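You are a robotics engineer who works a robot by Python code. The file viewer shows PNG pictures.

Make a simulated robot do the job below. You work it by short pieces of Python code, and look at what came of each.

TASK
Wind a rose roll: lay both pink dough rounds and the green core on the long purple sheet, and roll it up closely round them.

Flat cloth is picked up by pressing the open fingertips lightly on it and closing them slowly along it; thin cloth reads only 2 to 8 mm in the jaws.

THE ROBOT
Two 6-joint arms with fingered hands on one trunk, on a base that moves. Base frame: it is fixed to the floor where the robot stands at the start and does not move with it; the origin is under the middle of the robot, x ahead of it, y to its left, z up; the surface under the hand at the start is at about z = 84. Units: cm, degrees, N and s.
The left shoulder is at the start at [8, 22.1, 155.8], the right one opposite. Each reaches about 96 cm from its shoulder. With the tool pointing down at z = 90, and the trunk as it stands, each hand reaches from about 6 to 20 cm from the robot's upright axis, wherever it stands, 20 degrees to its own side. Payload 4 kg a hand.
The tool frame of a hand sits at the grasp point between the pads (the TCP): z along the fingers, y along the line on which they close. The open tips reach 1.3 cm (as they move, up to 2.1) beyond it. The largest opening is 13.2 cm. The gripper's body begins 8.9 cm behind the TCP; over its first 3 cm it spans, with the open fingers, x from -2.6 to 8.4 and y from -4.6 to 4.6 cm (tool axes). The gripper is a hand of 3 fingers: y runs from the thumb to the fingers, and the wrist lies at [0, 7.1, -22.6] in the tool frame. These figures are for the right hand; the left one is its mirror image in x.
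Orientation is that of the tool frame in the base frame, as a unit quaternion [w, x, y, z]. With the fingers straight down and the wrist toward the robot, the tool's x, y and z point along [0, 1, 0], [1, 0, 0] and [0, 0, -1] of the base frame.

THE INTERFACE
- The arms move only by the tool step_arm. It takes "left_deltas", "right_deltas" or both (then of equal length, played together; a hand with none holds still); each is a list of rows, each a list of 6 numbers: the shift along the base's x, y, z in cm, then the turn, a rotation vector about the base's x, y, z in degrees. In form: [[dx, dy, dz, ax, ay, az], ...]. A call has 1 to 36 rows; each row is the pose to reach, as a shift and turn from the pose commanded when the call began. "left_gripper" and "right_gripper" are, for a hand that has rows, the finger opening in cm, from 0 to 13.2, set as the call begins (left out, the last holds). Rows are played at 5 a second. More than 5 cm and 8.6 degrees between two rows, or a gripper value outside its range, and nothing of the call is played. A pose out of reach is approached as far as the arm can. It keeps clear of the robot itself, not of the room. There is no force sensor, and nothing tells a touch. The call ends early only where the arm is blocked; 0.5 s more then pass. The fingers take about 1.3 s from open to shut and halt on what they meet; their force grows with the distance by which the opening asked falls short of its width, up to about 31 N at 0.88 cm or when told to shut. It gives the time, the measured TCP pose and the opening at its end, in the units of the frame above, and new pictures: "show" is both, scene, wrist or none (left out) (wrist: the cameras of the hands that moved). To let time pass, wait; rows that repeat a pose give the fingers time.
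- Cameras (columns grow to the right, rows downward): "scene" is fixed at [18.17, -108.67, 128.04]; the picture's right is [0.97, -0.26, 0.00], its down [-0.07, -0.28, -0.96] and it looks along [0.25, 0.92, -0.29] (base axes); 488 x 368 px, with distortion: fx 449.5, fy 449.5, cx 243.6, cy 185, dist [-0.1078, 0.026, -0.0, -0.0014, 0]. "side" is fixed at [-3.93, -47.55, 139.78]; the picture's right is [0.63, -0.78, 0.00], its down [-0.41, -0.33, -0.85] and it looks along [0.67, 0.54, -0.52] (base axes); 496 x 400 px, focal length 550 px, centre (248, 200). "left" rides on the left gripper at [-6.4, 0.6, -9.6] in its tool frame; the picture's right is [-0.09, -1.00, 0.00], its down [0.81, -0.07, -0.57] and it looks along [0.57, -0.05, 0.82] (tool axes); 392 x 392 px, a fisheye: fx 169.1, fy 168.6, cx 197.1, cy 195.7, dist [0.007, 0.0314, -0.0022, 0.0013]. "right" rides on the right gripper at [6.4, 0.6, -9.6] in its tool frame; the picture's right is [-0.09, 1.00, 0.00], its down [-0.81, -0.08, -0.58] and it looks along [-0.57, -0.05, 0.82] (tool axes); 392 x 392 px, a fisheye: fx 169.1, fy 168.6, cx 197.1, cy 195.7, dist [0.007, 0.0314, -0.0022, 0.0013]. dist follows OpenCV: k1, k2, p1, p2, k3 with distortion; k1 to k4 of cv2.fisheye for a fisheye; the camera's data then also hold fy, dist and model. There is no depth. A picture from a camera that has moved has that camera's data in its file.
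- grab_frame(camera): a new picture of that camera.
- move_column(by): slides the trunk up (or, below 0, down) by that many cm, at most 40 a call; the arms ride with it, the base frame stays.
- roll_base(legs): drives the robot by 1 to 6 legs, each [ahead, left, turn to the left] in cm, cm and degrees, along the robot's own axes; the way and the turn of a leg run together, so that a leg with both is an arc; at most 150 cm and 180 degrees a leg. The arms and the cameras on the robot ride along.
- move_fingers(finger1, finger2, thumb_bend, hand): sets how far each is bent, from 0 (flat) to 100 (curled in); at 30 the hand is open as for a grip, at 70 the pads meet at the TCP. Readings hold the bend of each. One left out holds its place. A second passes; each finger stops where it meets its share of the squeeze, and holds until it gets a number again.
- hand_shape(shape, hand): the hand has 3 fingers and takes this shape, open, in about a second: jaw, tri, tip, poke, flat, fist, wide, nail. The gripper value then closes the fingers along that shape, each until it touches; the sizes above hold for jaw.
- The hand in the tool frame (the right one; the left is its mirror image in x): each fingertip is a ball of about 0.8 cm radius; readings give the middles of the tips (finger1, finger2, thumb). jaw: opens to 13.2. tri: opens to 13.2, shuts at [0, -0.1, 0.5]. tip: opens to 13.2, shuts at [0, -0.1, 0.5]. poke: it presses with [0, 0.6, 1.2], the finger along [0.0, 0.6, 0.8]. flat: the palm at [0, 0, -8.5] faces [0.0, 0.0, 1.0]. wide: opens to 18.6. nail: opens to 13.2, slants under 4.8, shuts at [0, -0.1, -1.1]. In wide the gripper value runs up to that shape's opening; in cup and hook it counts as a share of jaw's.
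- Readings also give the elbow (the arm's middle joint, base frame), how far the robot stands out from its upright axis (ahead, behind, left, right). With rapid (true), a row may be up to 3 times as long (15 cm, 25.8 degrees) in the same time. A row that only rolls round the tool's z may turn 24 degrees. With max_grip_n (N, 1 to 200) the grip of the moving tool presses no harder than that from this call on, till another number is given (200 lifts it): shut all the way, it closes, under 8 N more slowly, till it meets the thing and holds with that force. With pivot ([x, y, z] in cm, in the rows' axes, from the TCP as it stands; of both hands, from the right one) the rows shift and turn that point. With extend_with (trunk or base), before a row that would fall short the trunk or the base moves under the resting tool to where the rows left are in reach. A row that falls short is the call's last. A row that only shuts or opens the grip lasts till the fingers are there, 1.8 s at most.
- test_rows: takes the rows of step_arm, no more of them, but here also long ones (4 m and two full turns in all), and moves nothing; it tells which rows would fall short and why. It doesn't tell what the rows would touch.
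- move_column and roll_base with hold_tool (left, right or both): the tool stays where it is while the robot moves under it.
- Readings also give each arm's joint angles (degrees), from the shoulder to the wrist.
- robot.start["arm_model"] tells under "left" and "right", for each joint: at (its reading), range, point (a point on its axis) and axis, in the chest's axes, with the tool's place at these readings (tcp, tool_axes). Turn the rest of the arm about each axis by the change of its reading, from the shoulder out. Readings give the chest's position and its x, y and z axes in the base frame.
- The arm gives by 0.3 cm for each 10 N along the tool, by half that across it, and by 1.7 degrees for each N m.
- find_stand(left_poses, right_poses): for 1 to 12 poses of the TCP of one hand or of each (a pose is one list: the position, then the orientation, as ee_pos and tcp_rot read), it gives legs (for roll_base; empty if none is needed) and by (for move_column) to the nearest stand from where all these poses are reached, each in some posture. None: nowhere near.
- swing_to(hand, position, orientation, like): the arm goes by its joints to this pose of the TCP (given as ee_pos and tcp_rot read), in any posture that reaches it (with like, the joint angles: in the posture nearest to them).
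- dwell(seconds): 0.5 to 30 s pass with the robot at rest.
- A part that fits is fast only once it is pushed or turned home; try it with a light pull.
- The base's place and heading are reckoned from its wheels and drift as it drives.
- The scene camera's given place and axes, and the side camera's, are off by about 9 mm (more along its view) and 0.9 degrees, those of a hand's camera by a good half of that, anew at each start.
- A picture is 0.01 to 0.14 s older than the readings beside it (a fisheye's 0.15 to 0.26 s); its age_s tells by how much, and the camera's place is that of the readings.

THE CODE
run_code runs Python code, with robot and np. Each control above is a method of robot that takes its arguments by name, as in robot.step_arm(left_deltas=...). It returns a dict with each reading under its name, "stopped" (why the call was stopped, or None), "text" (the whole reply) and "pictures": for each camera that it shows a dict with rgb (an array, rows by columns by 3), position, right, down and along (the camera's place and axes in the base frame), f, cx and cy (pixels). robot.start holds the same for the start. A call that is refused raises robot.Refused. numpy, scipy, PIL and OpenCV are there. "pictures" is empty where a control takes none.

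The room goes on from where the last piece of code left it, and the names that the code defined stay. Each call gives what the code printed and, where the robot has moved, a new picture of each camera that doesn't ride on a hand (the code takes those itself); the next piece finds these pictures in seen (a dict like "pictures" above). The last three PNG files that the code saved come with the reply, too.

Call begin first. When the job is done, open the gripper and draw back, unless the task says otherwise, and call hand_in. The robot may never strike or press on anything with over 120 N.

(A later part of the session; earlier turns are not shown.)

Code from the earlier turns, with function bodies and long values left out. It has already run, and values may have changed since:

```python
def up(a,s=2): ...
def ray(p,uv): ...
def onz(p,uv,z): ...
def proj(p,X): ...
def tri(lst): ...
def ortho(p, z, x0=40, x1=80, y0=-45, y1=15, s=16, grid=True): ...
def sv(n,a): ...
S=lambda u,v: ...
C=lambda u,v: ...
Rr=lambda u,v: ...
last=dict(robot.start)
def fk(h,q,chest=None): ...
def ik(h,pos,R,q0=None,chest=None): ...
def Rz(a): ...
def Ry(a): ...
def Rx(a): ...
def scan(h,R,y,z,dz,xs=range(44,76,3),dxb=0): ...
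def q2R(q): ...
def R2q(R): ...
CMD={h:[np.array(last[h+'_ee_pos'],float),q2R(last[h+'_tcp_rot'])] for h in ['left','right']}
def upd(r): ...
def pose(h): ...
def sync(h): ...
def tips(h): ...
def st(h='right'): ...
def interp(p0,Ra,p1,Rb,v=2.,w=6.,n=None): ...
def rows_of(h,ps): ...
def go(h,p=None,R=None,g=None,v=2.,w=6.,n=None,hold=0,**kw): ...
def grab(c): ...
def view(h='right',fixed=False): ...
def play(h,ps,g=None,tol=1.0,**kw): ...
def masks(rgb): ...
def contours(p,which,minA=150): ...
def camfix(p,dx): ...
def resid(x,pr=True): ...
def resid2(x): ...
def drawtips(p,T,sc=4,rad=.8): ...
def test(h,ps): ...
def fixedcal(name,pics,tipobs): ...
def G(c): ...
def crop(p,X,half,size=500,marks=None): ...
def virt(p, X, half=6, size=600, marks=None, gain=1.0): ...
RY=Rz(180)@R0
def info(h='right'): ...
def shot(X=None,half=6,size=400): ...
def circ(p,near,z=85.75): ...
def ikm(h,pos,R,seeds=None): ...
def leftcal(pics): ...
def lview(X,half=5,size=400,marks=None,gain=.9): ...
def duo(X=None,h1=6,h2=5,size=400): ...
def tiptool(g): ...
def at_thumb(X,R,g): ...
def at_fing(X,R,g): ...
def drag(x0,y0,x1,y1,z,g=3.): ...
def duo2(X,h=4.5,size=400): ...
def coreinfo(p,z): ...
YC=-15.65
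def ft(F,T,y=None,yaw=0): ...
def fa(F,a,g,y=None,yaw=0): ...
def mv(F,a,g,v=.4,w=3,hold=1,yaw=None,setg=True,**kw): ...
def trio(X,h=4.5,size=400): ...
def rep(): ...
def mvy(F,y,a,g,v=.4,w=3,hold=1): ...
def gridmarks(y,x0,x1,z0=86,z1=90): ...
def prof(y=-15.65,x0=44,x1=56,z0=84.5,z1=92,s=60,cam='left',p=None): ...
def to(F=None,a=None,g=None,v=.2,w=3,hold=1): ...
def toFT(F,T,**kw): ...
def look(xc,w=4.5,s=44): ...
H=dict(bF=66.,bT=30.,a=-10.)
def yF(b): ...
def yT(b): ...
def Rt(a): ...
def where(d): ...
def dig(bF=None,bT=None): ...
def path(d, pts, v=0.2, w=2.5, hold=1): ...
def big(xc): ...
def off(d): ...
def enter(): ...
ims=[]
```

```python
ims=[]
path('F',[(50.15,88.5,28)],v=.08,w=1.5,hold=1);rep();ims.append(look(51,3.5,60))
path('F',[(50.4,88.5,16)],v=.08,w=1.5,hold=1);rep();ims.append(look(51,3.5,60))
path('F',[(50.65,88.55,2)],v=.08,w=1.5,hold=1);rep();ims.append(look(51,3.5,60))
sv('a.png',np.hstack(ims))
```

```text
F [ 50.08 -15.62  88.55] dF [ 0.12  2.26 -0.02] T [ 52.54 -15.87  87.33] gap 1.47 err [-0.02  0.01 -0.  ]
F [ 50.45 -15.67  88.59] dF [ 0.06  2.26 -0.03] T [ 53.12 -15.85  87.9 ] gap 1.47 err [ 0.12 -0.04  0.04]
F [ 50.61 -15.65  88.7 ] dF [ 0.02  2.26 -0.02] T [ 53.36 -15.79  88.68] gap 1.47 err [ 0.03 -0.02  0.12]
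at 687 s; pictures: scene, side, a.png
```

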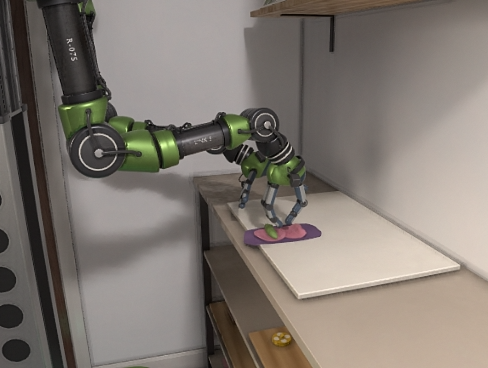

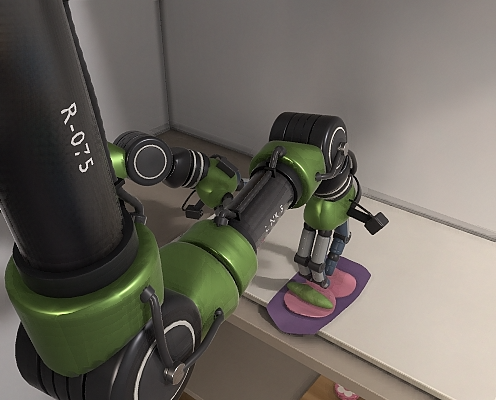

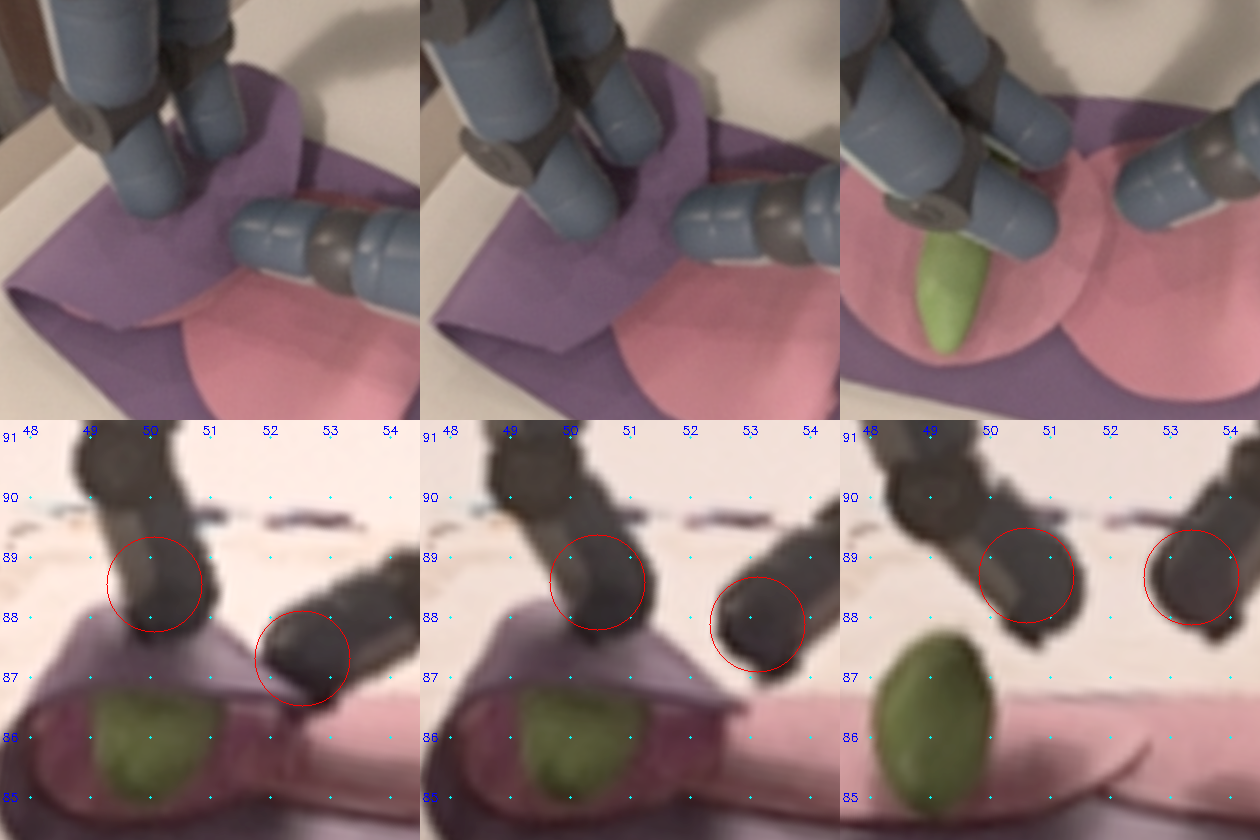

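```python
path('F',[(50,91.5,-5)],v=.6)
st()
ch=np.array(last['chest position'])
for dch in [(0,0,0),(0,0,-5),(0,-6,0),(0,-6,-5),(3,-6,-3)]:
    print('chest shift',dch)
    q=last['right_joint angles']
    for a in [20,35,45,55,65]:
        R=Ry(a)@RY;p=np.array([52,YC,88.8])-R@[0,0,.45]
        q,e=ik('right',p,R,q,chest=ch+dch);print('   ',a,q.round(0),round(e,2))
    q=[-19,-25,0,101,-70,-19,-100]
    for y in [-15.65,-8.6]:
        R=Ry(-31)@RY;p=np.array([43.7,y,84.7])-R@[0,1.44,.5]
        q,e=ik('right',p,R,q,chest=ch+dch);print('    entry',y,q.round(0),round(e,2))
    q,e=ik('left',CMD['left'][0],CMD['left'][1],last['left_joint angles'],chest=ch+dch);print('    left',q.round(0),round(e,2))
```

```text
right t 688.8 pos [ 51.4  -15.54  92.15] err [0.01 0.11 0.03] roterr [-0.   -0.02  0.08] gap 1.47 bend [66.0, 66.0, 68.0] q [ -11.   -5.    0.  108.   -9.  -59. -168.]
   tips [ 49.92 -16.65  91.55] [ 49.95 -14.39  91.53] [ 52.67 -15.66  91.87]
chest shift (0, 0, 0)
    20 [  -8.   12.    0.   86.   -3.  -78. -172.] 0.0
    35 [  -7.   22.    0.   69.   -1.  -87. -172.] 0.29
    45 [  -7.   31.    0.   53.   -0.  -89. -172.] 0.46
    55 [  -6.   44.    0.   26.    1.  -84. -172.] 0.66
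    65 [  -6.   50.    0.   13.    1.  -82. -172.] 2.35
    entry -15.65 [ -18.  -25.    0.  103.  -65.  -19. -110.] 0.0
    entry -8.6 [ -35.  -20.    0.  100.  -71.  -35. -100.] 0.0
    left [ -19.   -3.    0.   88.   13.  -22. -128.] 0.0
chest shift (0, 0, -5)
    20 [  -8.   13.    0.   93.   -3.  -86. -172.] 0.1
    35 [  -7.   22.    0.   77.   -1.  -95. -172.] 0.33
    45 [  -7.   29.    0.   64.    0.  -98. -172.] 0.45
    55 [  -6.   38.    0.   46.    1.  -99. -172.] 0.59
    65 [  -6.   52.    0.   14.    2.  -90. -172.] 1.02
    entry -15.65 [ -18.  -27.    0.  113.  -48.  -24. -128.] 0.0
    entry -8.6 [ -35.  -22.    0.  110.  -61.  -38. -112.] 0.0
    left [ -19.   -4.    0.   97.    9.  -30. -125.] 0.0
chest shift (0, -6, 0)
    20 [ -15.   14.    0.   83.   -5.  -78. -165.] 0.0
    35 [ -13.   24.    0.   66.   -1.  -86. -167.] 0.0
    45 [ -13.   33.    0.   49.    1.  -87. -168.] 0.0
    55 [ -12.   51.    0.   12.    3.  -77. -169.] 0.22
    65 [ -11.   51.    0.   12.    5.  -80. -170.] 2.65
    entry -15.65 [ -33.  -21.    0.  101.  -71.  -33. -101.] 0.0
    entry -8.6 [-45. -15.   0.  96. -72. -45. -97.] 0.0
    left [ -10.   -5.    0.   90.   32.  -26. -150.] 0.0
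chest shift (0, -6, -5)
    20 [ -15.   15.    0.   90.   -5.  -86. -165.] 0.0
    35 [ -13.   24.    0.   75.   -1.  -94. -167.] 0.0
    45 [ -13.   31.    0.   61.    1.  -97. -167.] 0.0
    55 [ -12.   40.    0.   41.    3.  -96. -168.] 0.0
    65 [ -11.   54.    0.   12.    5.  -88. -170.] 1.08
    entry -15.65 [ -33.  -23.    0.  111.  -60.  -36. -114.] 0.0
    entry -8.6 [ -45.  -16.    0.  106.  -64.  -48. -107.] 0.0
    left [ -10.   -6.    0.  100.   25.  -33. -142.] 0.0
chest shift (3, -6, -3)
    20 [ -16.   10.    0.   94.   -5.  -84. -164.] 0.0
    35 [ -14.   19.    0.   79.   -1.  -93. -166.] 0.0
    45 [ -13.   26.    0.   66.    1.  -97. -167.] 0.0
    55 [ -12.   34.    0.   49.    3.  -98. -168.] 0.0
    65 [ -12.   51.    0.   12.    5.  -87. -169.] 0.21
    entry -15.65 [ -37.  -26.    0.  109.  -68.  -38. -104.] 0.0
    entry -8.6 [ -50.  -19.    0.  104.  -69.  -51. -100.] 0.0
    left [ -10.  -10.    0.  100.   26.  -30. -143.] 0.0
at 689 s; pictures: scene, side
```

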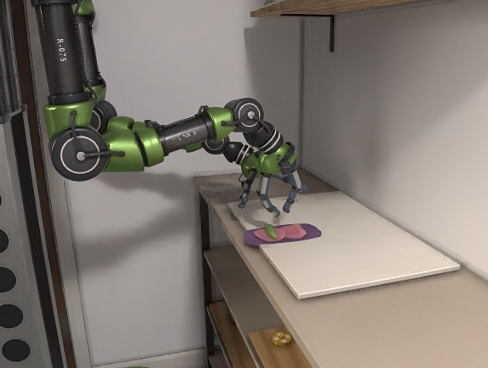

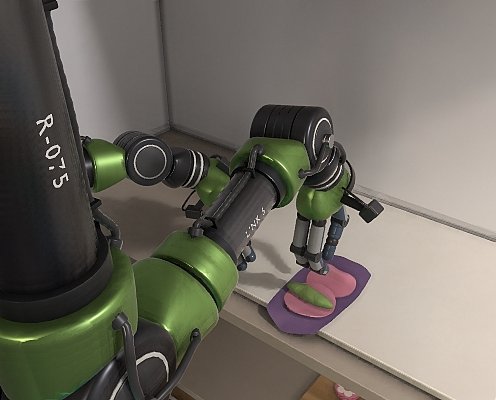

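```python
upd(robot.move_column(by=-4,hold_tool='both'));print(last['chest position']);st();st('left')
sync('right');sync('left')
go('right',(50,-15.5,93),Rt(-10),hold=1);H['a']=-10
dig(40,30);robot.dwell(seconds=.5)
pr=G('right');print(coreinfo(pr,87.0));sv('b.png',ortho(pr,85.8,39,64,-25,-6,s=28))
dig(66,30)
q=last['right_joint angles']
for a in [35,45,50,55,60]:
    R=Rt(a);p=np.array([52,YC,88.8])-R@[0,0,.45];q,e=ik('right',p,R,q);print('   ',a,q.round(0),round(e,2))
enter()
path('F',[(43.85,85.6,-29),(44.3,86.5,-22)],v=.25);rep();ims=[look(47)]
path('F',[(44.9,86.75,-12),(45.7,86.95,-6),(46.5,87.2,-5)],v=.2);rep();ims.append(look(48))
path('F',[(47.2,87.55,-7),(47.8,87.9,-12)],v=.12);rep();ims.append(look(49))
path('F',[(48.3,88.1,-15)],v=.12);rep();ims.append(look(49.5))
sv('a.png',np.hstack(ims))
```

```text
[0.17, -0.05, 143.95]
right t 690.0 pos [ 51.33 -15.77  92.21] err [-0.06 -0.12  0.09] roterr [-0.   -0.02  0.08] gap 1.47 bend [66.0, 66.0, 68.0] q [ -11.   -4.    0.  113.   -8.  -65. -169.]
   tips [ 49.85 -16.88  91.61] [ 49.88 -14.62  91.59] [ 52.6  -15.89  91.93]
left t 690.0 pos [54.63 -4.53 90.51] err [ 0.13 -0.03 -0.09] roterr [ 0.17  0.24 -0.37] gap 18.3 bend [2.0, 2.0, 27.0] q [ -19.   -4.    0.   96.   10.  -29. -126.]
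   tips [44.46 -6.33 90.26] [44.88 -7.67 92.19] [63.74 -0.26 91.17]
[ 48.85 -15.44   1.67   8.35 177.73]
    35 [  -7.   22.    0.   76.   -1.  -93. -170.] 0.0
    45 [  -6.   29.    0.   62.    1.  -96. -170.] 0.0
    50 [  -6.   33.    0.   53.    2.  -97. -170.] 0.0
    55 [  -5.   38.    0.   43.    2.  -96. -171.] 0.0
    60 [  -5.   46.    0.   25.    3.  -91. -171.] 0.0
F [ 43.85 -15.42  84.78] dF [-0.1   2.32 -0.11] T [ 51.43 -15.31  89.33] gap 7.42 err [ 0.05  0.26 -0.01]
F [ 44.34 -15.55  86.42] dF [-0.13  2.44  0.  ] T [ 52.66 -15.51  89.77] gap 7.49 err [ 0.06  0.09 -0.1 ]
F [ 46.56 -15.62  87.13] dF [-0.12  2.44  0.03] T [ 55.49 -15.58  87.89] gap 7.49 err [ 0.07  0.02 -0.09]
F [ 47.85 -15.53  87.96] dF [-0.12  2.44  0.03] T [ 56.63 -15.51  89.81] gap 7.48 err [0.06 0.11 0.03]
F [ 48.28 -15.52  88.16] dF [-0.13  2.44  0.01] T [ 56.96 -15.47  90.42] gap 7.48 err [-0.    0.12  0.03]
at 722 s; pictures: scene, side, b.png, a.png
```

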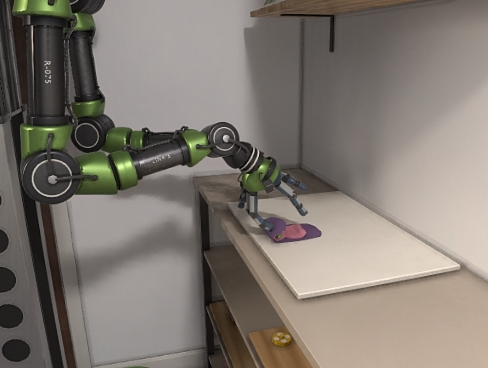

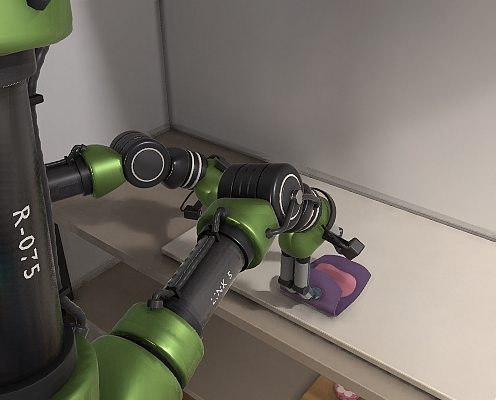

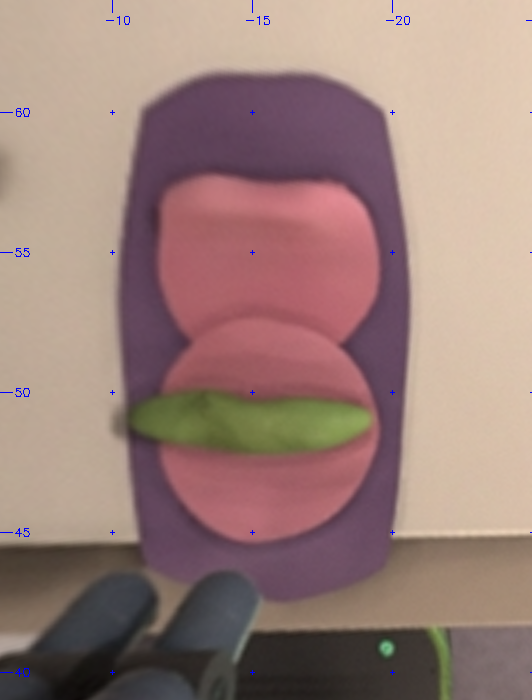

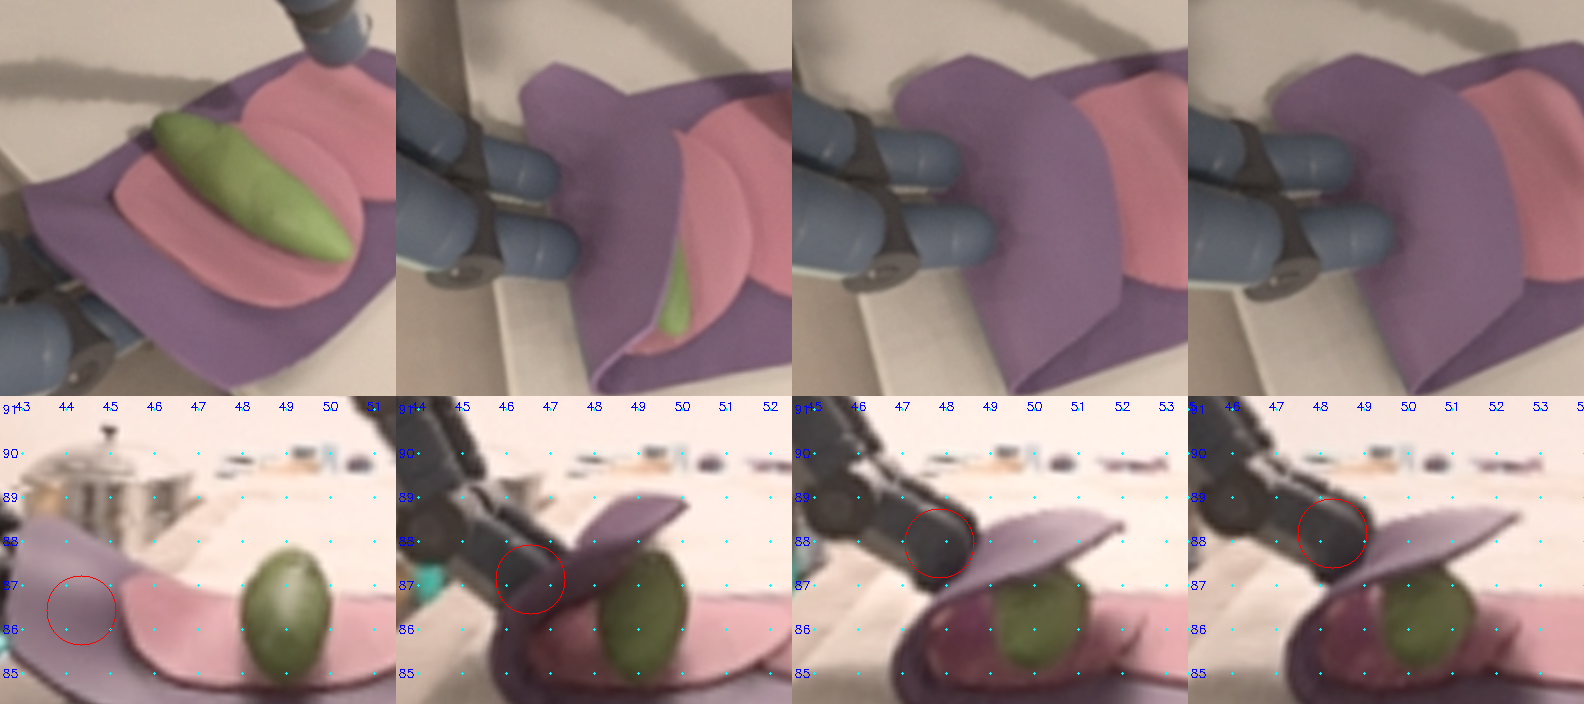

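```python
ims=[]
dig(bT=55);dig(bT=70.2)
path('F',[(48.3,88.1,-11.5)],v=.1,w=1,hold=1);rep();ims.append(look(49.5,4.5,50))
Tp=where('T');print(Tp)
path('T',[(Tp[0],Tp[2],-8)],w=1,hold=0)
dig(bF=63.5);rep();ims.append(look(49.5,4.5,50))
dig(bF=60);path('T',[(Tp[0],Tp[2],-11)],w=1,hold=1);rep();ims.append(look(49.5,4.5,50))
sv('a.png',np.hstack(ims))
```

```text
F [ 48.4  -15.46  87.99] dF [-0.13  2.44  0.02] T [ 50.62 -15.51  88.53] gap 1.08 err [ 0.12  0.18 -0.13]
[ 50.61 -15.65  88.67]
F [ 47.79 -15.52  88.09] dF [-0.07  2.45 -0.  ] T [ 50.54 -15.57  88.6 ] gap 1.54 err [ 0.03  0.12 -0.07]
F [ 47.27 -15.51  87.88] dF [-0.03  2.47 -0.08] T [ 50.51 -15.58  88.57] gap 2.1 err [ 0.    0.11 -0.09]
at 731 s; pictures: scene, side, a.png
```

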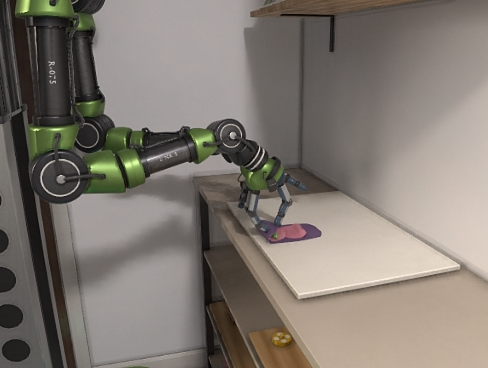

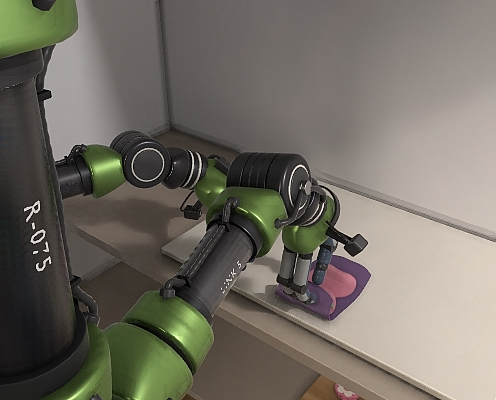

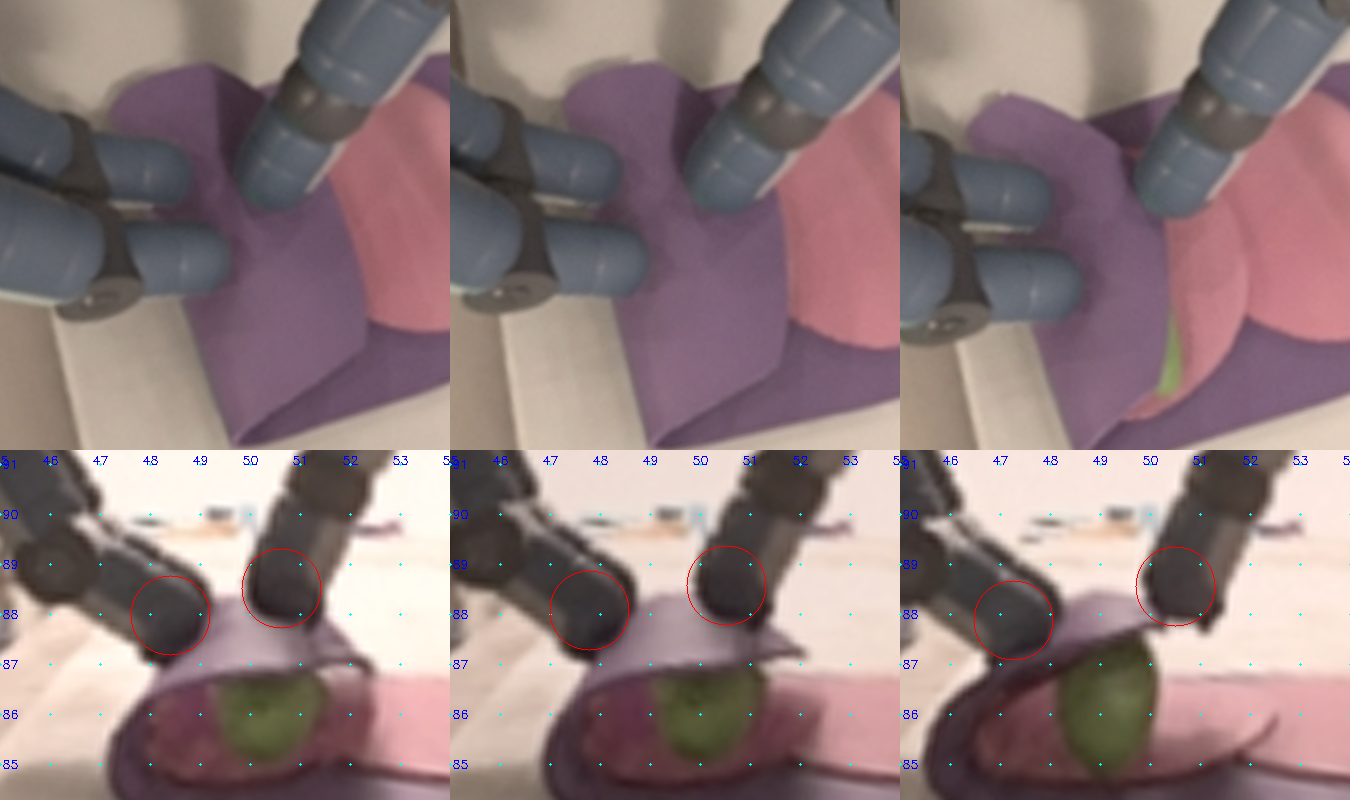

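```python
dig(bT=55)
path('F',[(45.2,87.8,-18),(43.5,88.3,-22),(42.5,90,-20)],v=.2,w=2,hold=1)
dig(66,30)
path('F',[(46.3,89.5,-14)],v=.6,hold=2);ims=[look(49,5.5,40)]
path('F',[(46.2,87.3,-14)],v=.4,hold=0)
path('F',[(46.2,86.62,-14)],v=.15,hold=2);rep()
path('F',[(47.5,86.62,-14)],v=.12,hold=2);rep();ims.append(look(49,5.5,40))
path('F',[(47.3,89.5,-12)],v=.4,hold=1);ims.append(look(49,5.5,40))
go('right',(50,-15.5,93),Rt(-10),hold=1);H['a']=-10
dig(40,30);robot.dwell(seconds=.5)
pr=G('right');print(coreinfo(pr,87.0));sv('b.png',ortho(pr,85.8,39,64,-25,-6,s=28))
sv('a.png',np.hstack(ims))
```

```text
F [ 46.25 -15.54  86.58] dF [0.03 2.35 0.  ] T [ 54.87 -15.53  88.93] gap 7.54 err [ 0.    0.09 -0.01]
F [ 47.44 -15.42  86.54] dF [ 0.07  2.42 -0.04] T [ 56.08 -15.36  88.87] gap 7.55 err [-0.09  0.25 -0.07]
[ 49.61 -15.43   1.64   8.32 178.1 ]
at 753 s; pictures: scene, side, b.png, a.png
```

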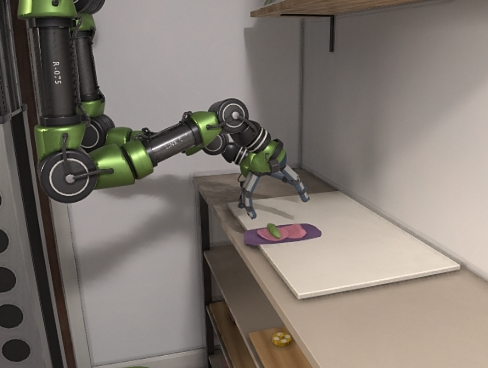

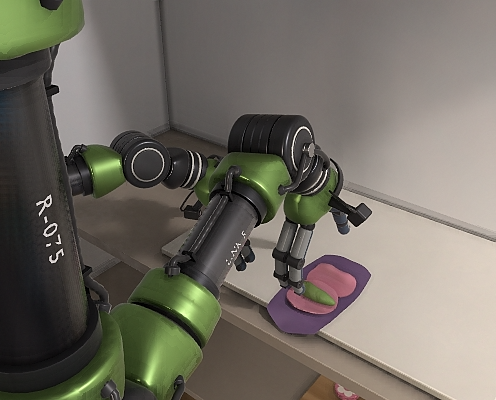

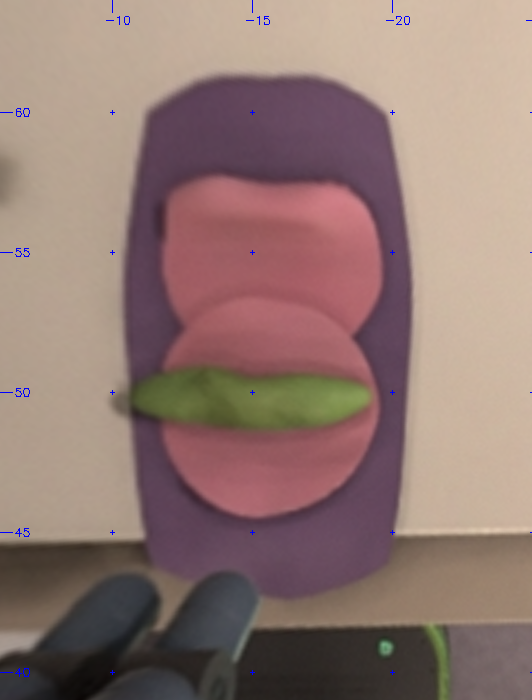

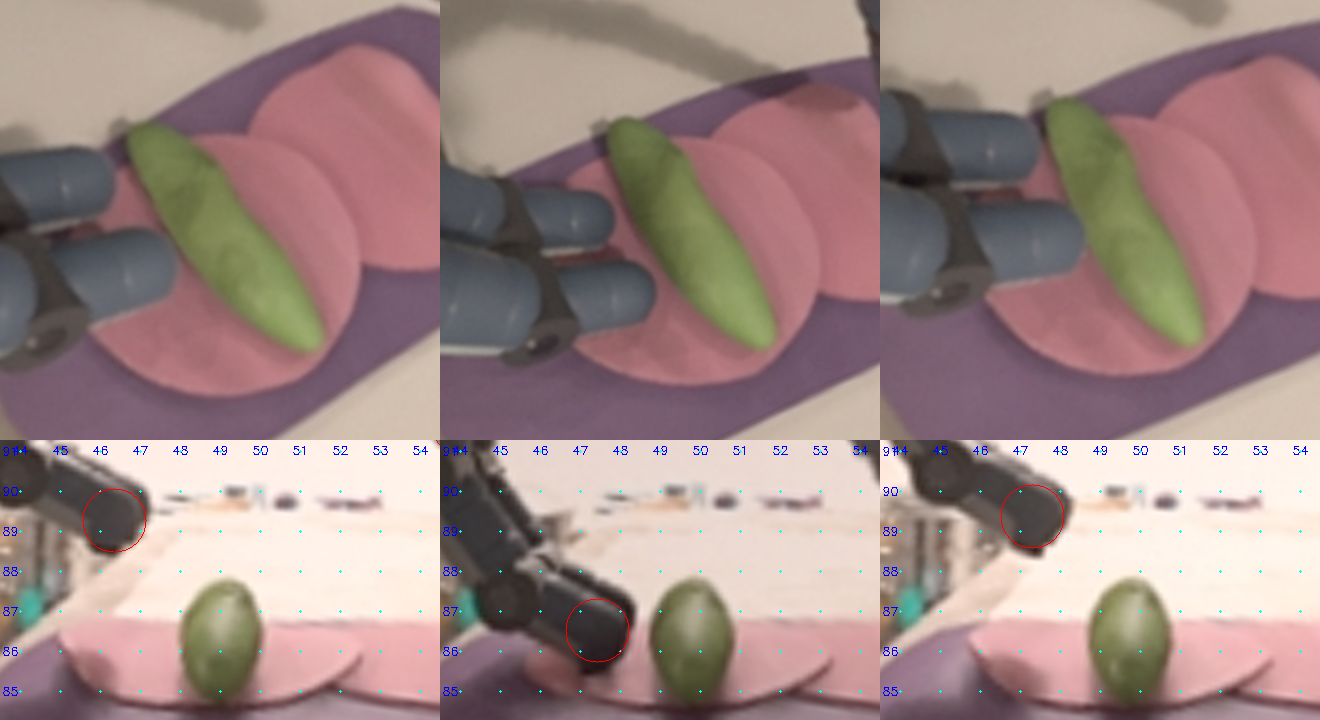

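```python
dig(66,30)
path('F',[(47.1,89,-14)],v=.8,hold=0)
path('F',[(47.1,87.3,-14)],v=.4,hold=0)
path('F',[(47.1,86.62,-14)],v=.15,hold=2)
path('F',[(48.0,86.62,-14)],v=.12,hold=2);rep()
path('F',[(47.8,89.5,-12)],v=.4,hold=1);ims=[look(49,5.5,36)]
enter()
path('F',[(43.85,85.6,-29),(44.3,86.5,-22)],v=.25);rep();ims.append(look(48,5.5,36))
path('F',[(44.9,86.65,-16),(45.8,86.62,-12)],v=.2);rep();ims.append(look(48,5.5,36))
sv('a.png',np.hstack(ims))
```

```text
F [ 47.86 -15.46  86.63] dF [0.05 2.35 0.06] T [ 56.63 -15.47  88.86] gap 7.55 err [-0.05  0.12 -0.01]
F [ 43.67 -15.46  84.88] dF [-0.05  2.41  0.05] T [ 51.29 -15.49  89.66] gap 7.6 err [-0.02  0.16  0.19]
F [ 44.3  -15.6   86.23] dF [-0.05  2.41  0.05] T [ 52.56 -15.59  89.78] gap 7.56 err [ 0.01  0.02 -0.24]
F [ 45.71 -15.58  86.47] dF [-0.03  2.41  0.06] T [ 54.48 -15.59  88.47] gap 7.55 err [-0.07  0.04 -0.14]
at 784 s; pictures: scene, side, a.png
```

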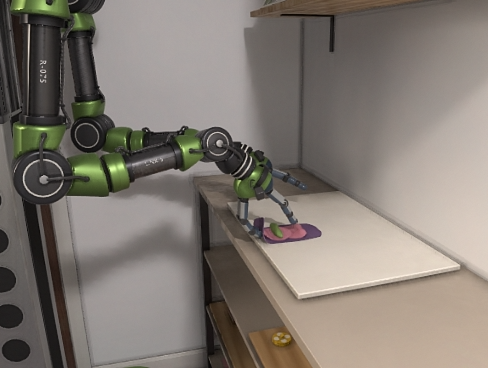

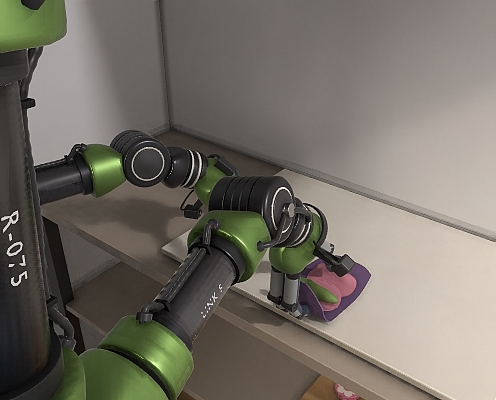

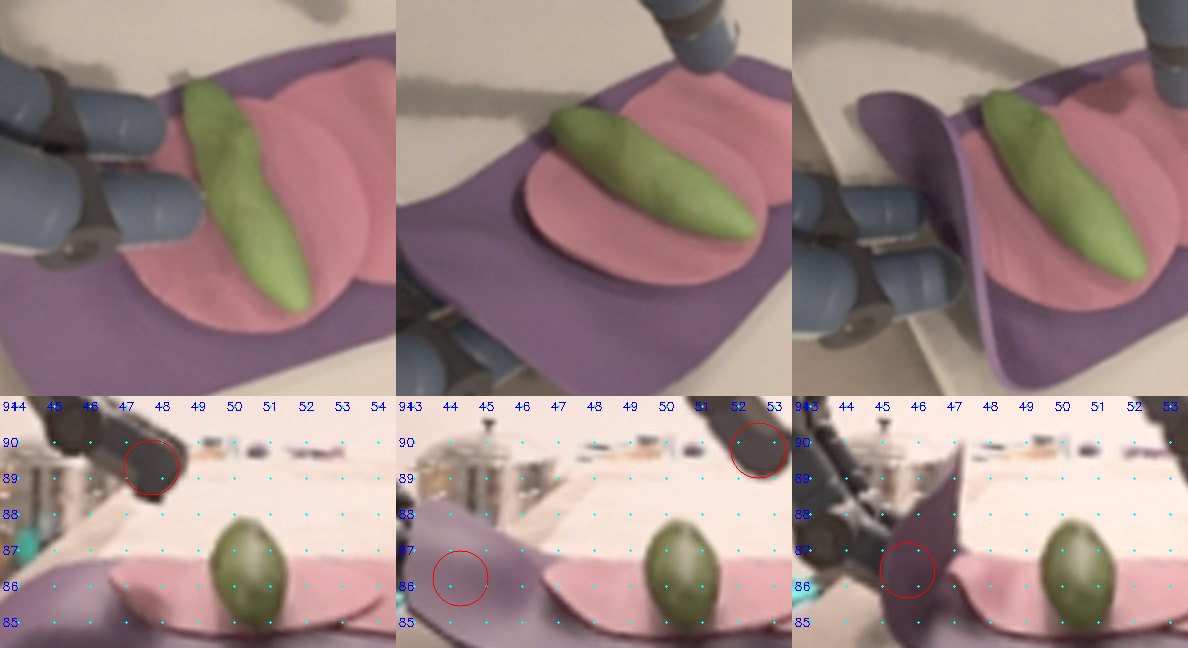

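```python
def setT(Fp,Tp,v=.15,hold=1,first='arm'):
    # put F at Fp and T at Tp by the tilt and the thumb's bend
    d=np.array(Tp,float)-np.array(Fp,float);sp=np.hypot(*d)
    bs=np.arange(30,78,.05);sps=[]
    for b in bs:
        o=np.array([yT(b)-max(0,b-70)*.02,.4-max(0,b-70.3)*.075])-off('F')[1:];sps.append(np.hypot(*o))
    b=float(bs[np.argmin(abs(np.array(sps)-sp))])
    o=np.array([yT(b)-max(0,b-70)*.02,.4-max(0,b-70.3)*.075])-off('F')[1:]
    a=-np.degrees(np.arctan2(d[1],d[0]))+np.degrees(np.arctan2(-o[1],-o[0]))
    if first=='thumb' and abs(b-H['bT'])>.3: dig(bT=b)
    path('F',[(Fp[0],Fp[1],a)],v=v,w=1.5,hold=hold)
    if first=='arm' and abs(b-H['bT'])>.3: dig(bT=b)
ims=[]
dig(bT=43)
setT((46.3,86.62),(52.3,87.3));rep()
setT((46.9,86.62),(52.25,87.3));rep();ims.append(look(49.5,5,44))
setT((47.5,86.62),(52.2,87.3));rep();ims.append(look(49.5,5,44))
setT((48.05,86.65),(52.2,87.3));rep();ims.append(look(49.5,5,44))
sv('a.png',np.hstack(ims))
```

```text
F [ 46.24 -15.47  86.5 ] dF [-0.03  2.41  0.07] T [ 52.4  -15.5   87.21] gap 4.83 err [-0.04  0.15 -0.11]
F [ 46.8  -15.48  86.54] dF [-0.03  2.41  0.07] T [ 52.31 -15.58  87.16] gap 4.19 err [-0.07  0.14 -0.07]
F [ 47.42 -15.51  86.52] dF [-0.04  2.41  0.08] T [ 52.35 -15.57  87.17] gap 3.61 err [-0.06  0.11 -0.09]
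F [ 47.97 -15.56  86.54] dF [-0.04  2.41  0.07] T [ 52.18 -15.57  87.21] gap 2.93 err [-0.05  0.06 -0.1 ]
at 796 s; pictures: scene, side, a.png
```

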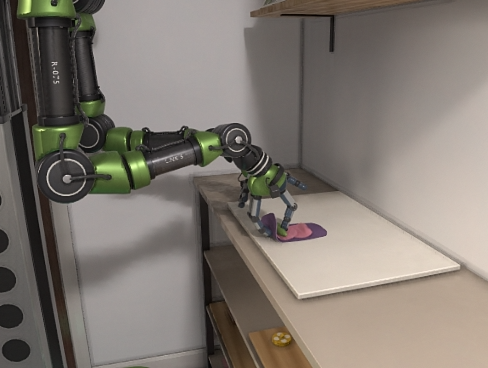

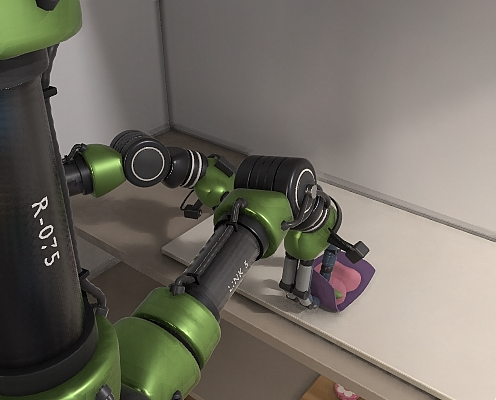

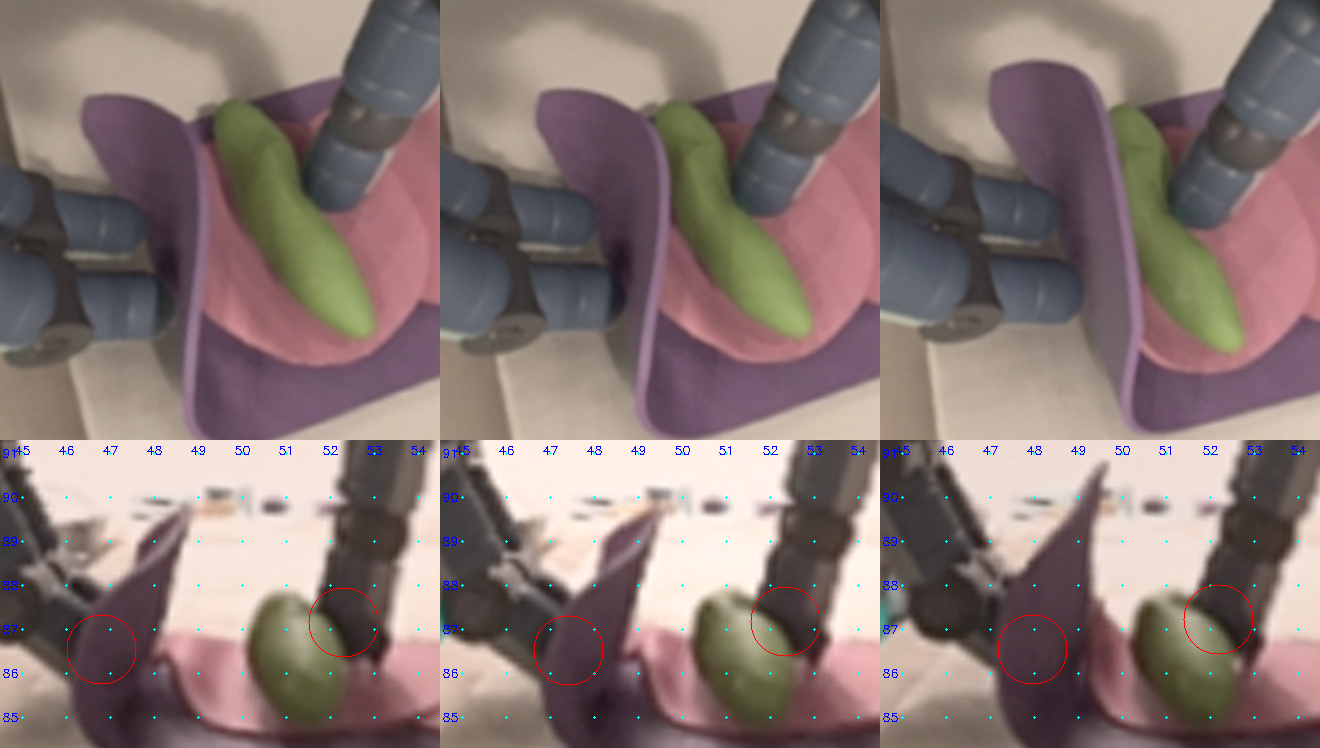

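```python
ims=[]
setT((48.05,86.7),(53.3,87.4),first='thumb');rep();ims.append(look(51,5,44))
setT((48.05,86.75),(53.3,86.9));rep();ims.append(look(51,5,44))
print(where('T'))
sv('a.png',np.hstack(ims))
```

```text
F [ 47.94 -15.53  86.57] dF [-0.04  2.41  0.08] T [ 53.2  -15.54  87.26] gap 3.93 err [-0.1   0.09 -0.11]
F [ 48.09 -15.51  86.68] dF [-0.03  2.41  0.08] T [ 53.39 -15.52  86.8 ] gap 3.93 err [ 0.06  0.11 -0.05]
[ 53.34 -15.65  86.9 ]
at 801 s; pictures: scene, side, a.png
```

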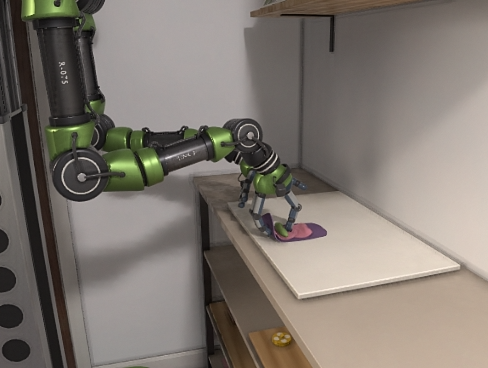

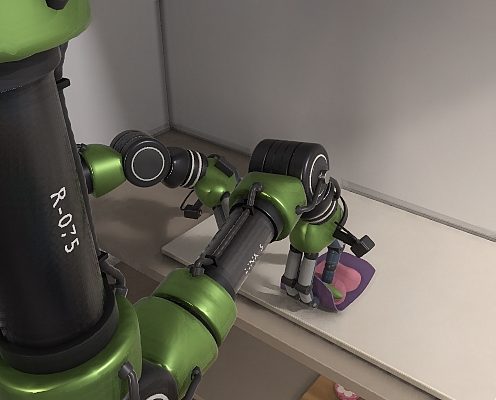

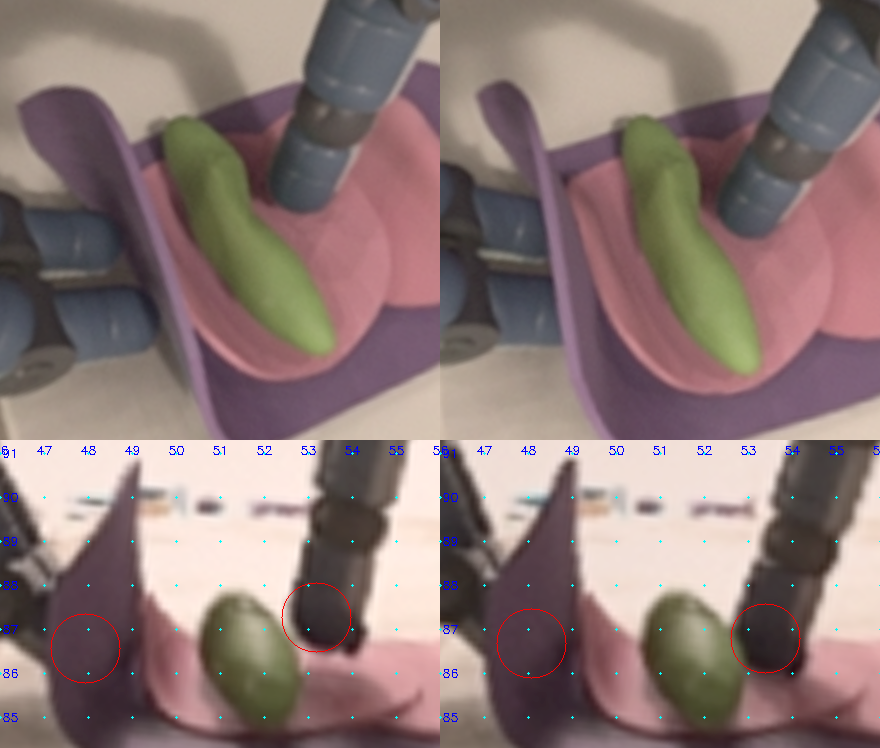

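```python
print(H, where('F'), where('T'))
look(51.5)
```

```text
{'bF': 66, 'bT': 52.30000000000032, 'a': np.float64(-0.5464143855649775)} [ 48.05 -15.65  86.75] [ 53.34 -15.65  86.9 ]
at 801 s; pictures: scene, side
```

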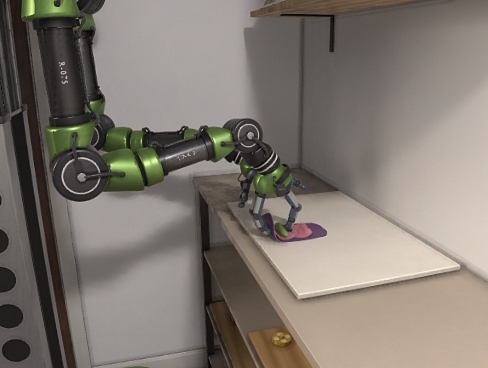

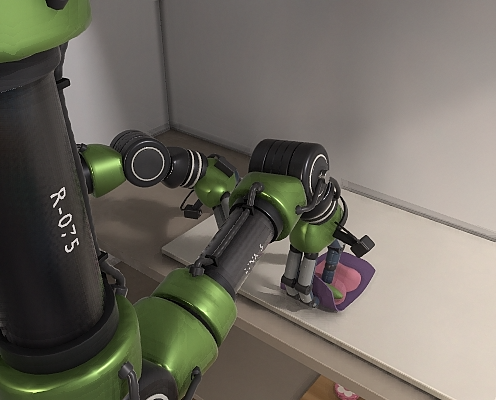

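```python
sv('a',look(51.5)); sv('b',big(51.5))
```

```text
Traceback (most recent call last):
  File "code91", line 2, in <module>
    sv('a',look(51.5)); sv('b',big(51.5))
    ~~^^^^^^^^^^^^^^^^
  File "code2", line 61, in sv
    def sv(n,a): Image.fromarray(a).save(n)
                 ~~~~~~~~~~~~~~~~~~~~~~~^^^
ValueError: unknown file extension:
at 802 s; pictures: scene, side
```

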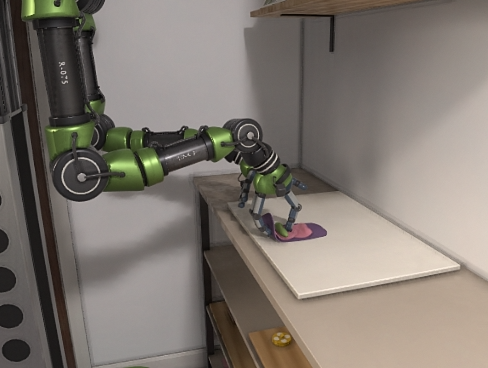

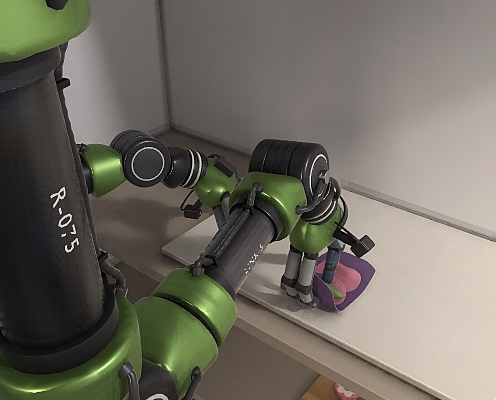

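```python
sv('a.png',look(51.5)); sv('b.png',big(51.5))
```

```text
at 803 s; pictures: scene, side, a.png, b.png
```

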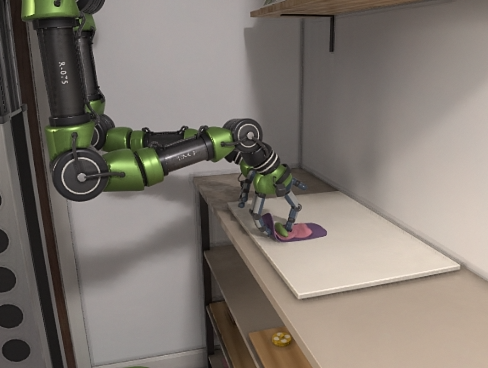

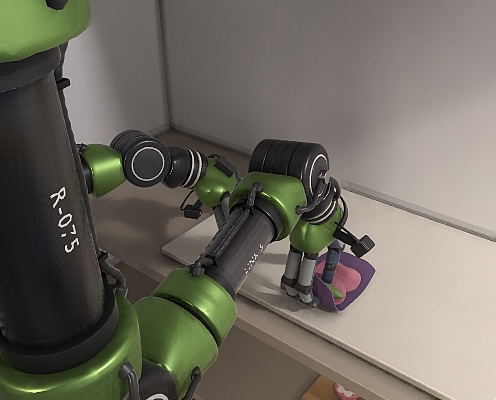

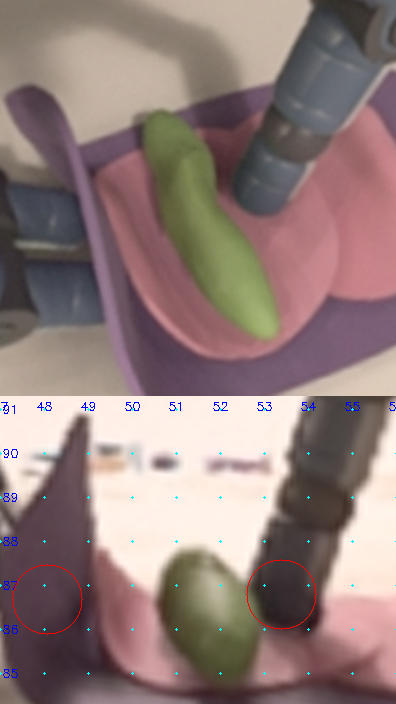

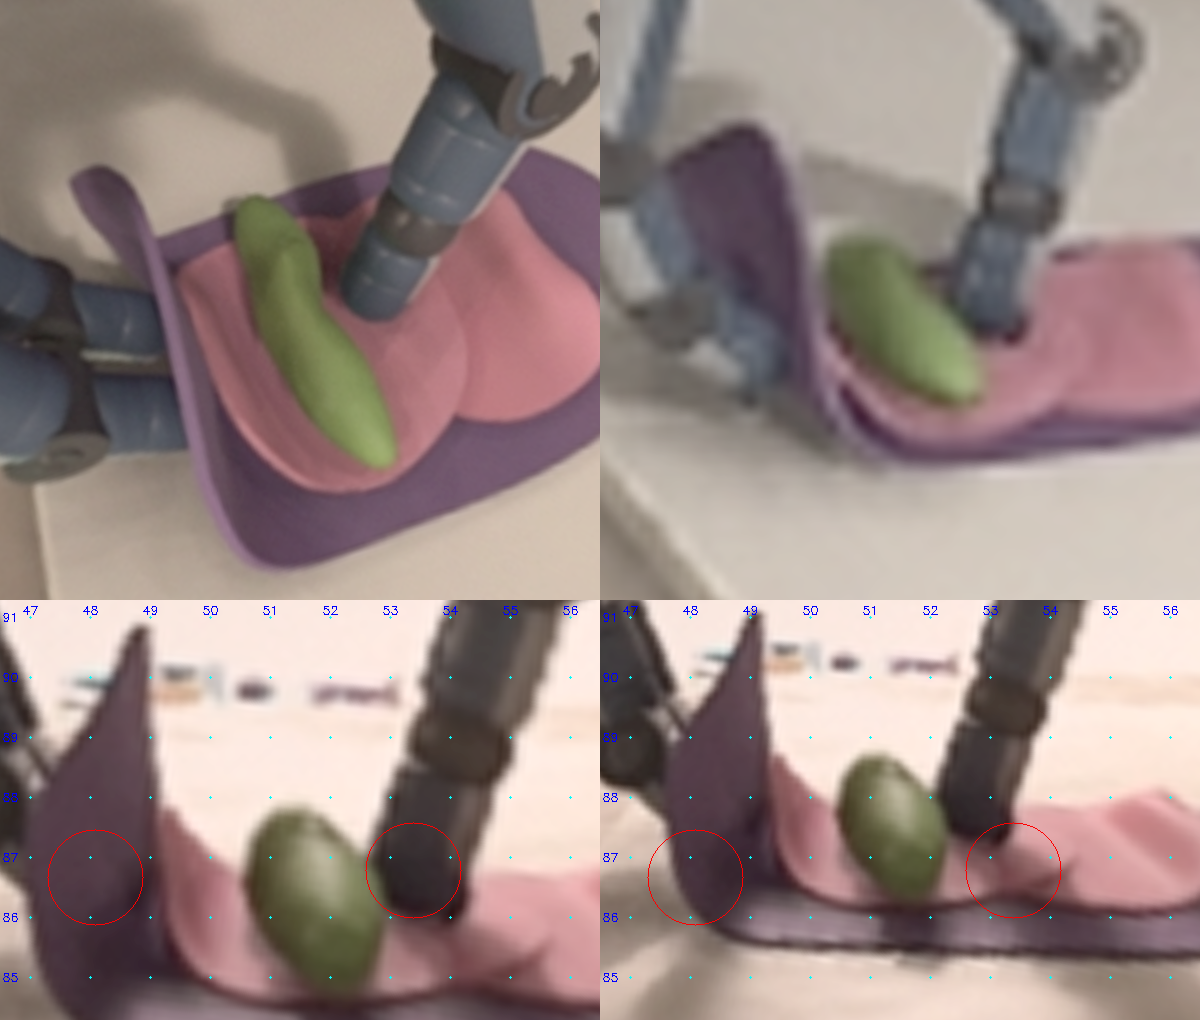

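```python
ims=[]
for k,(x,z) in enumerate([(48.3,86.78),(48.55,86.82),(48.8,86.86),(49.05,86.9)]):
    setT((x,z),(53.34,86.88),v=.1)
    if k%2==1: ims.append(look(51.5))
print(H,where('F'),where('T'));rep()
sv('a.png',np.hstack(ims))
```

```text
{'bF': 66, 'bT': 58.4500000000004, 'a': np.float64(1.6023031680832878)} [ 49.05 -15.65  86.9 ] [ 53.34 -15.65  86.88]
F [ 49.24 -15.42  86.91] dF [-0.01  2.41  0.06] T [ 53.62 -15.41  86.87] gap 3.08 err [0.21 0.2  0.02]
at 812 s; pictures: scene, side, a.png
```

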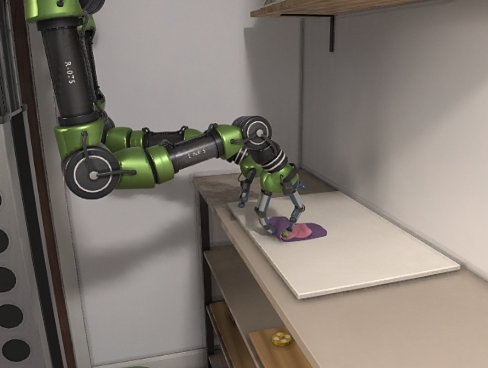

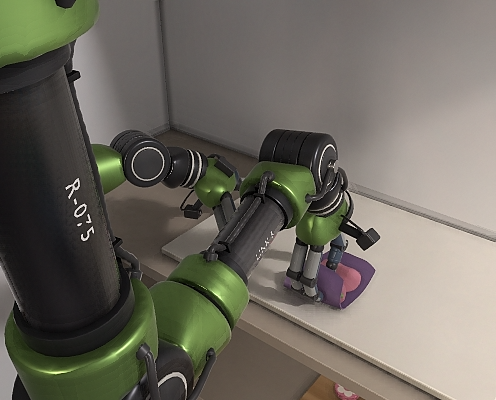

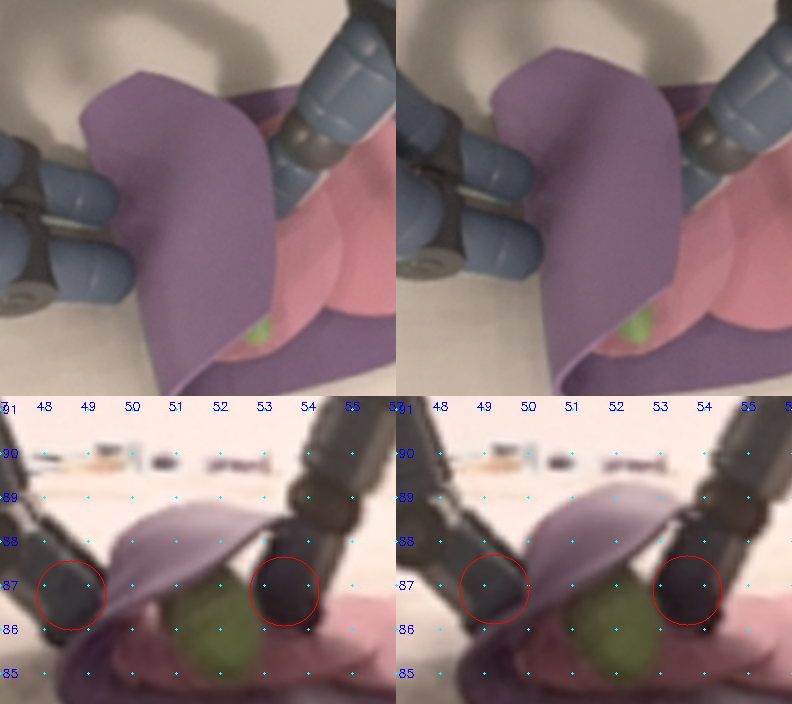

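```python
ims=[]
setT((49.05,86.9),(53.4,87.15),v=.1)
dig(bT=52); ims.append(look(52))
dig(bT=44); ims.append(look(52))
print(H,where('F'),where('T'));rep()
sv('a.png',np.hstack(ims)); sv('b.png',big(52))
```

```text
{'bF': 66, 'bT': 44, 'a': np.float64(-1.9740907471912315)} [ 49.05 -15.65  86.9 ] [ 55.7  -15.65  87.23]
F [ 48.97 -15.63  86.73] dF [-0.04  2.41  0.07] T [ 55.53 -15.68  87.16] gap 5.24 err [-0.05  0.   -0.16]
at 817 s; pictures: scene, side, a.png, b.png
```

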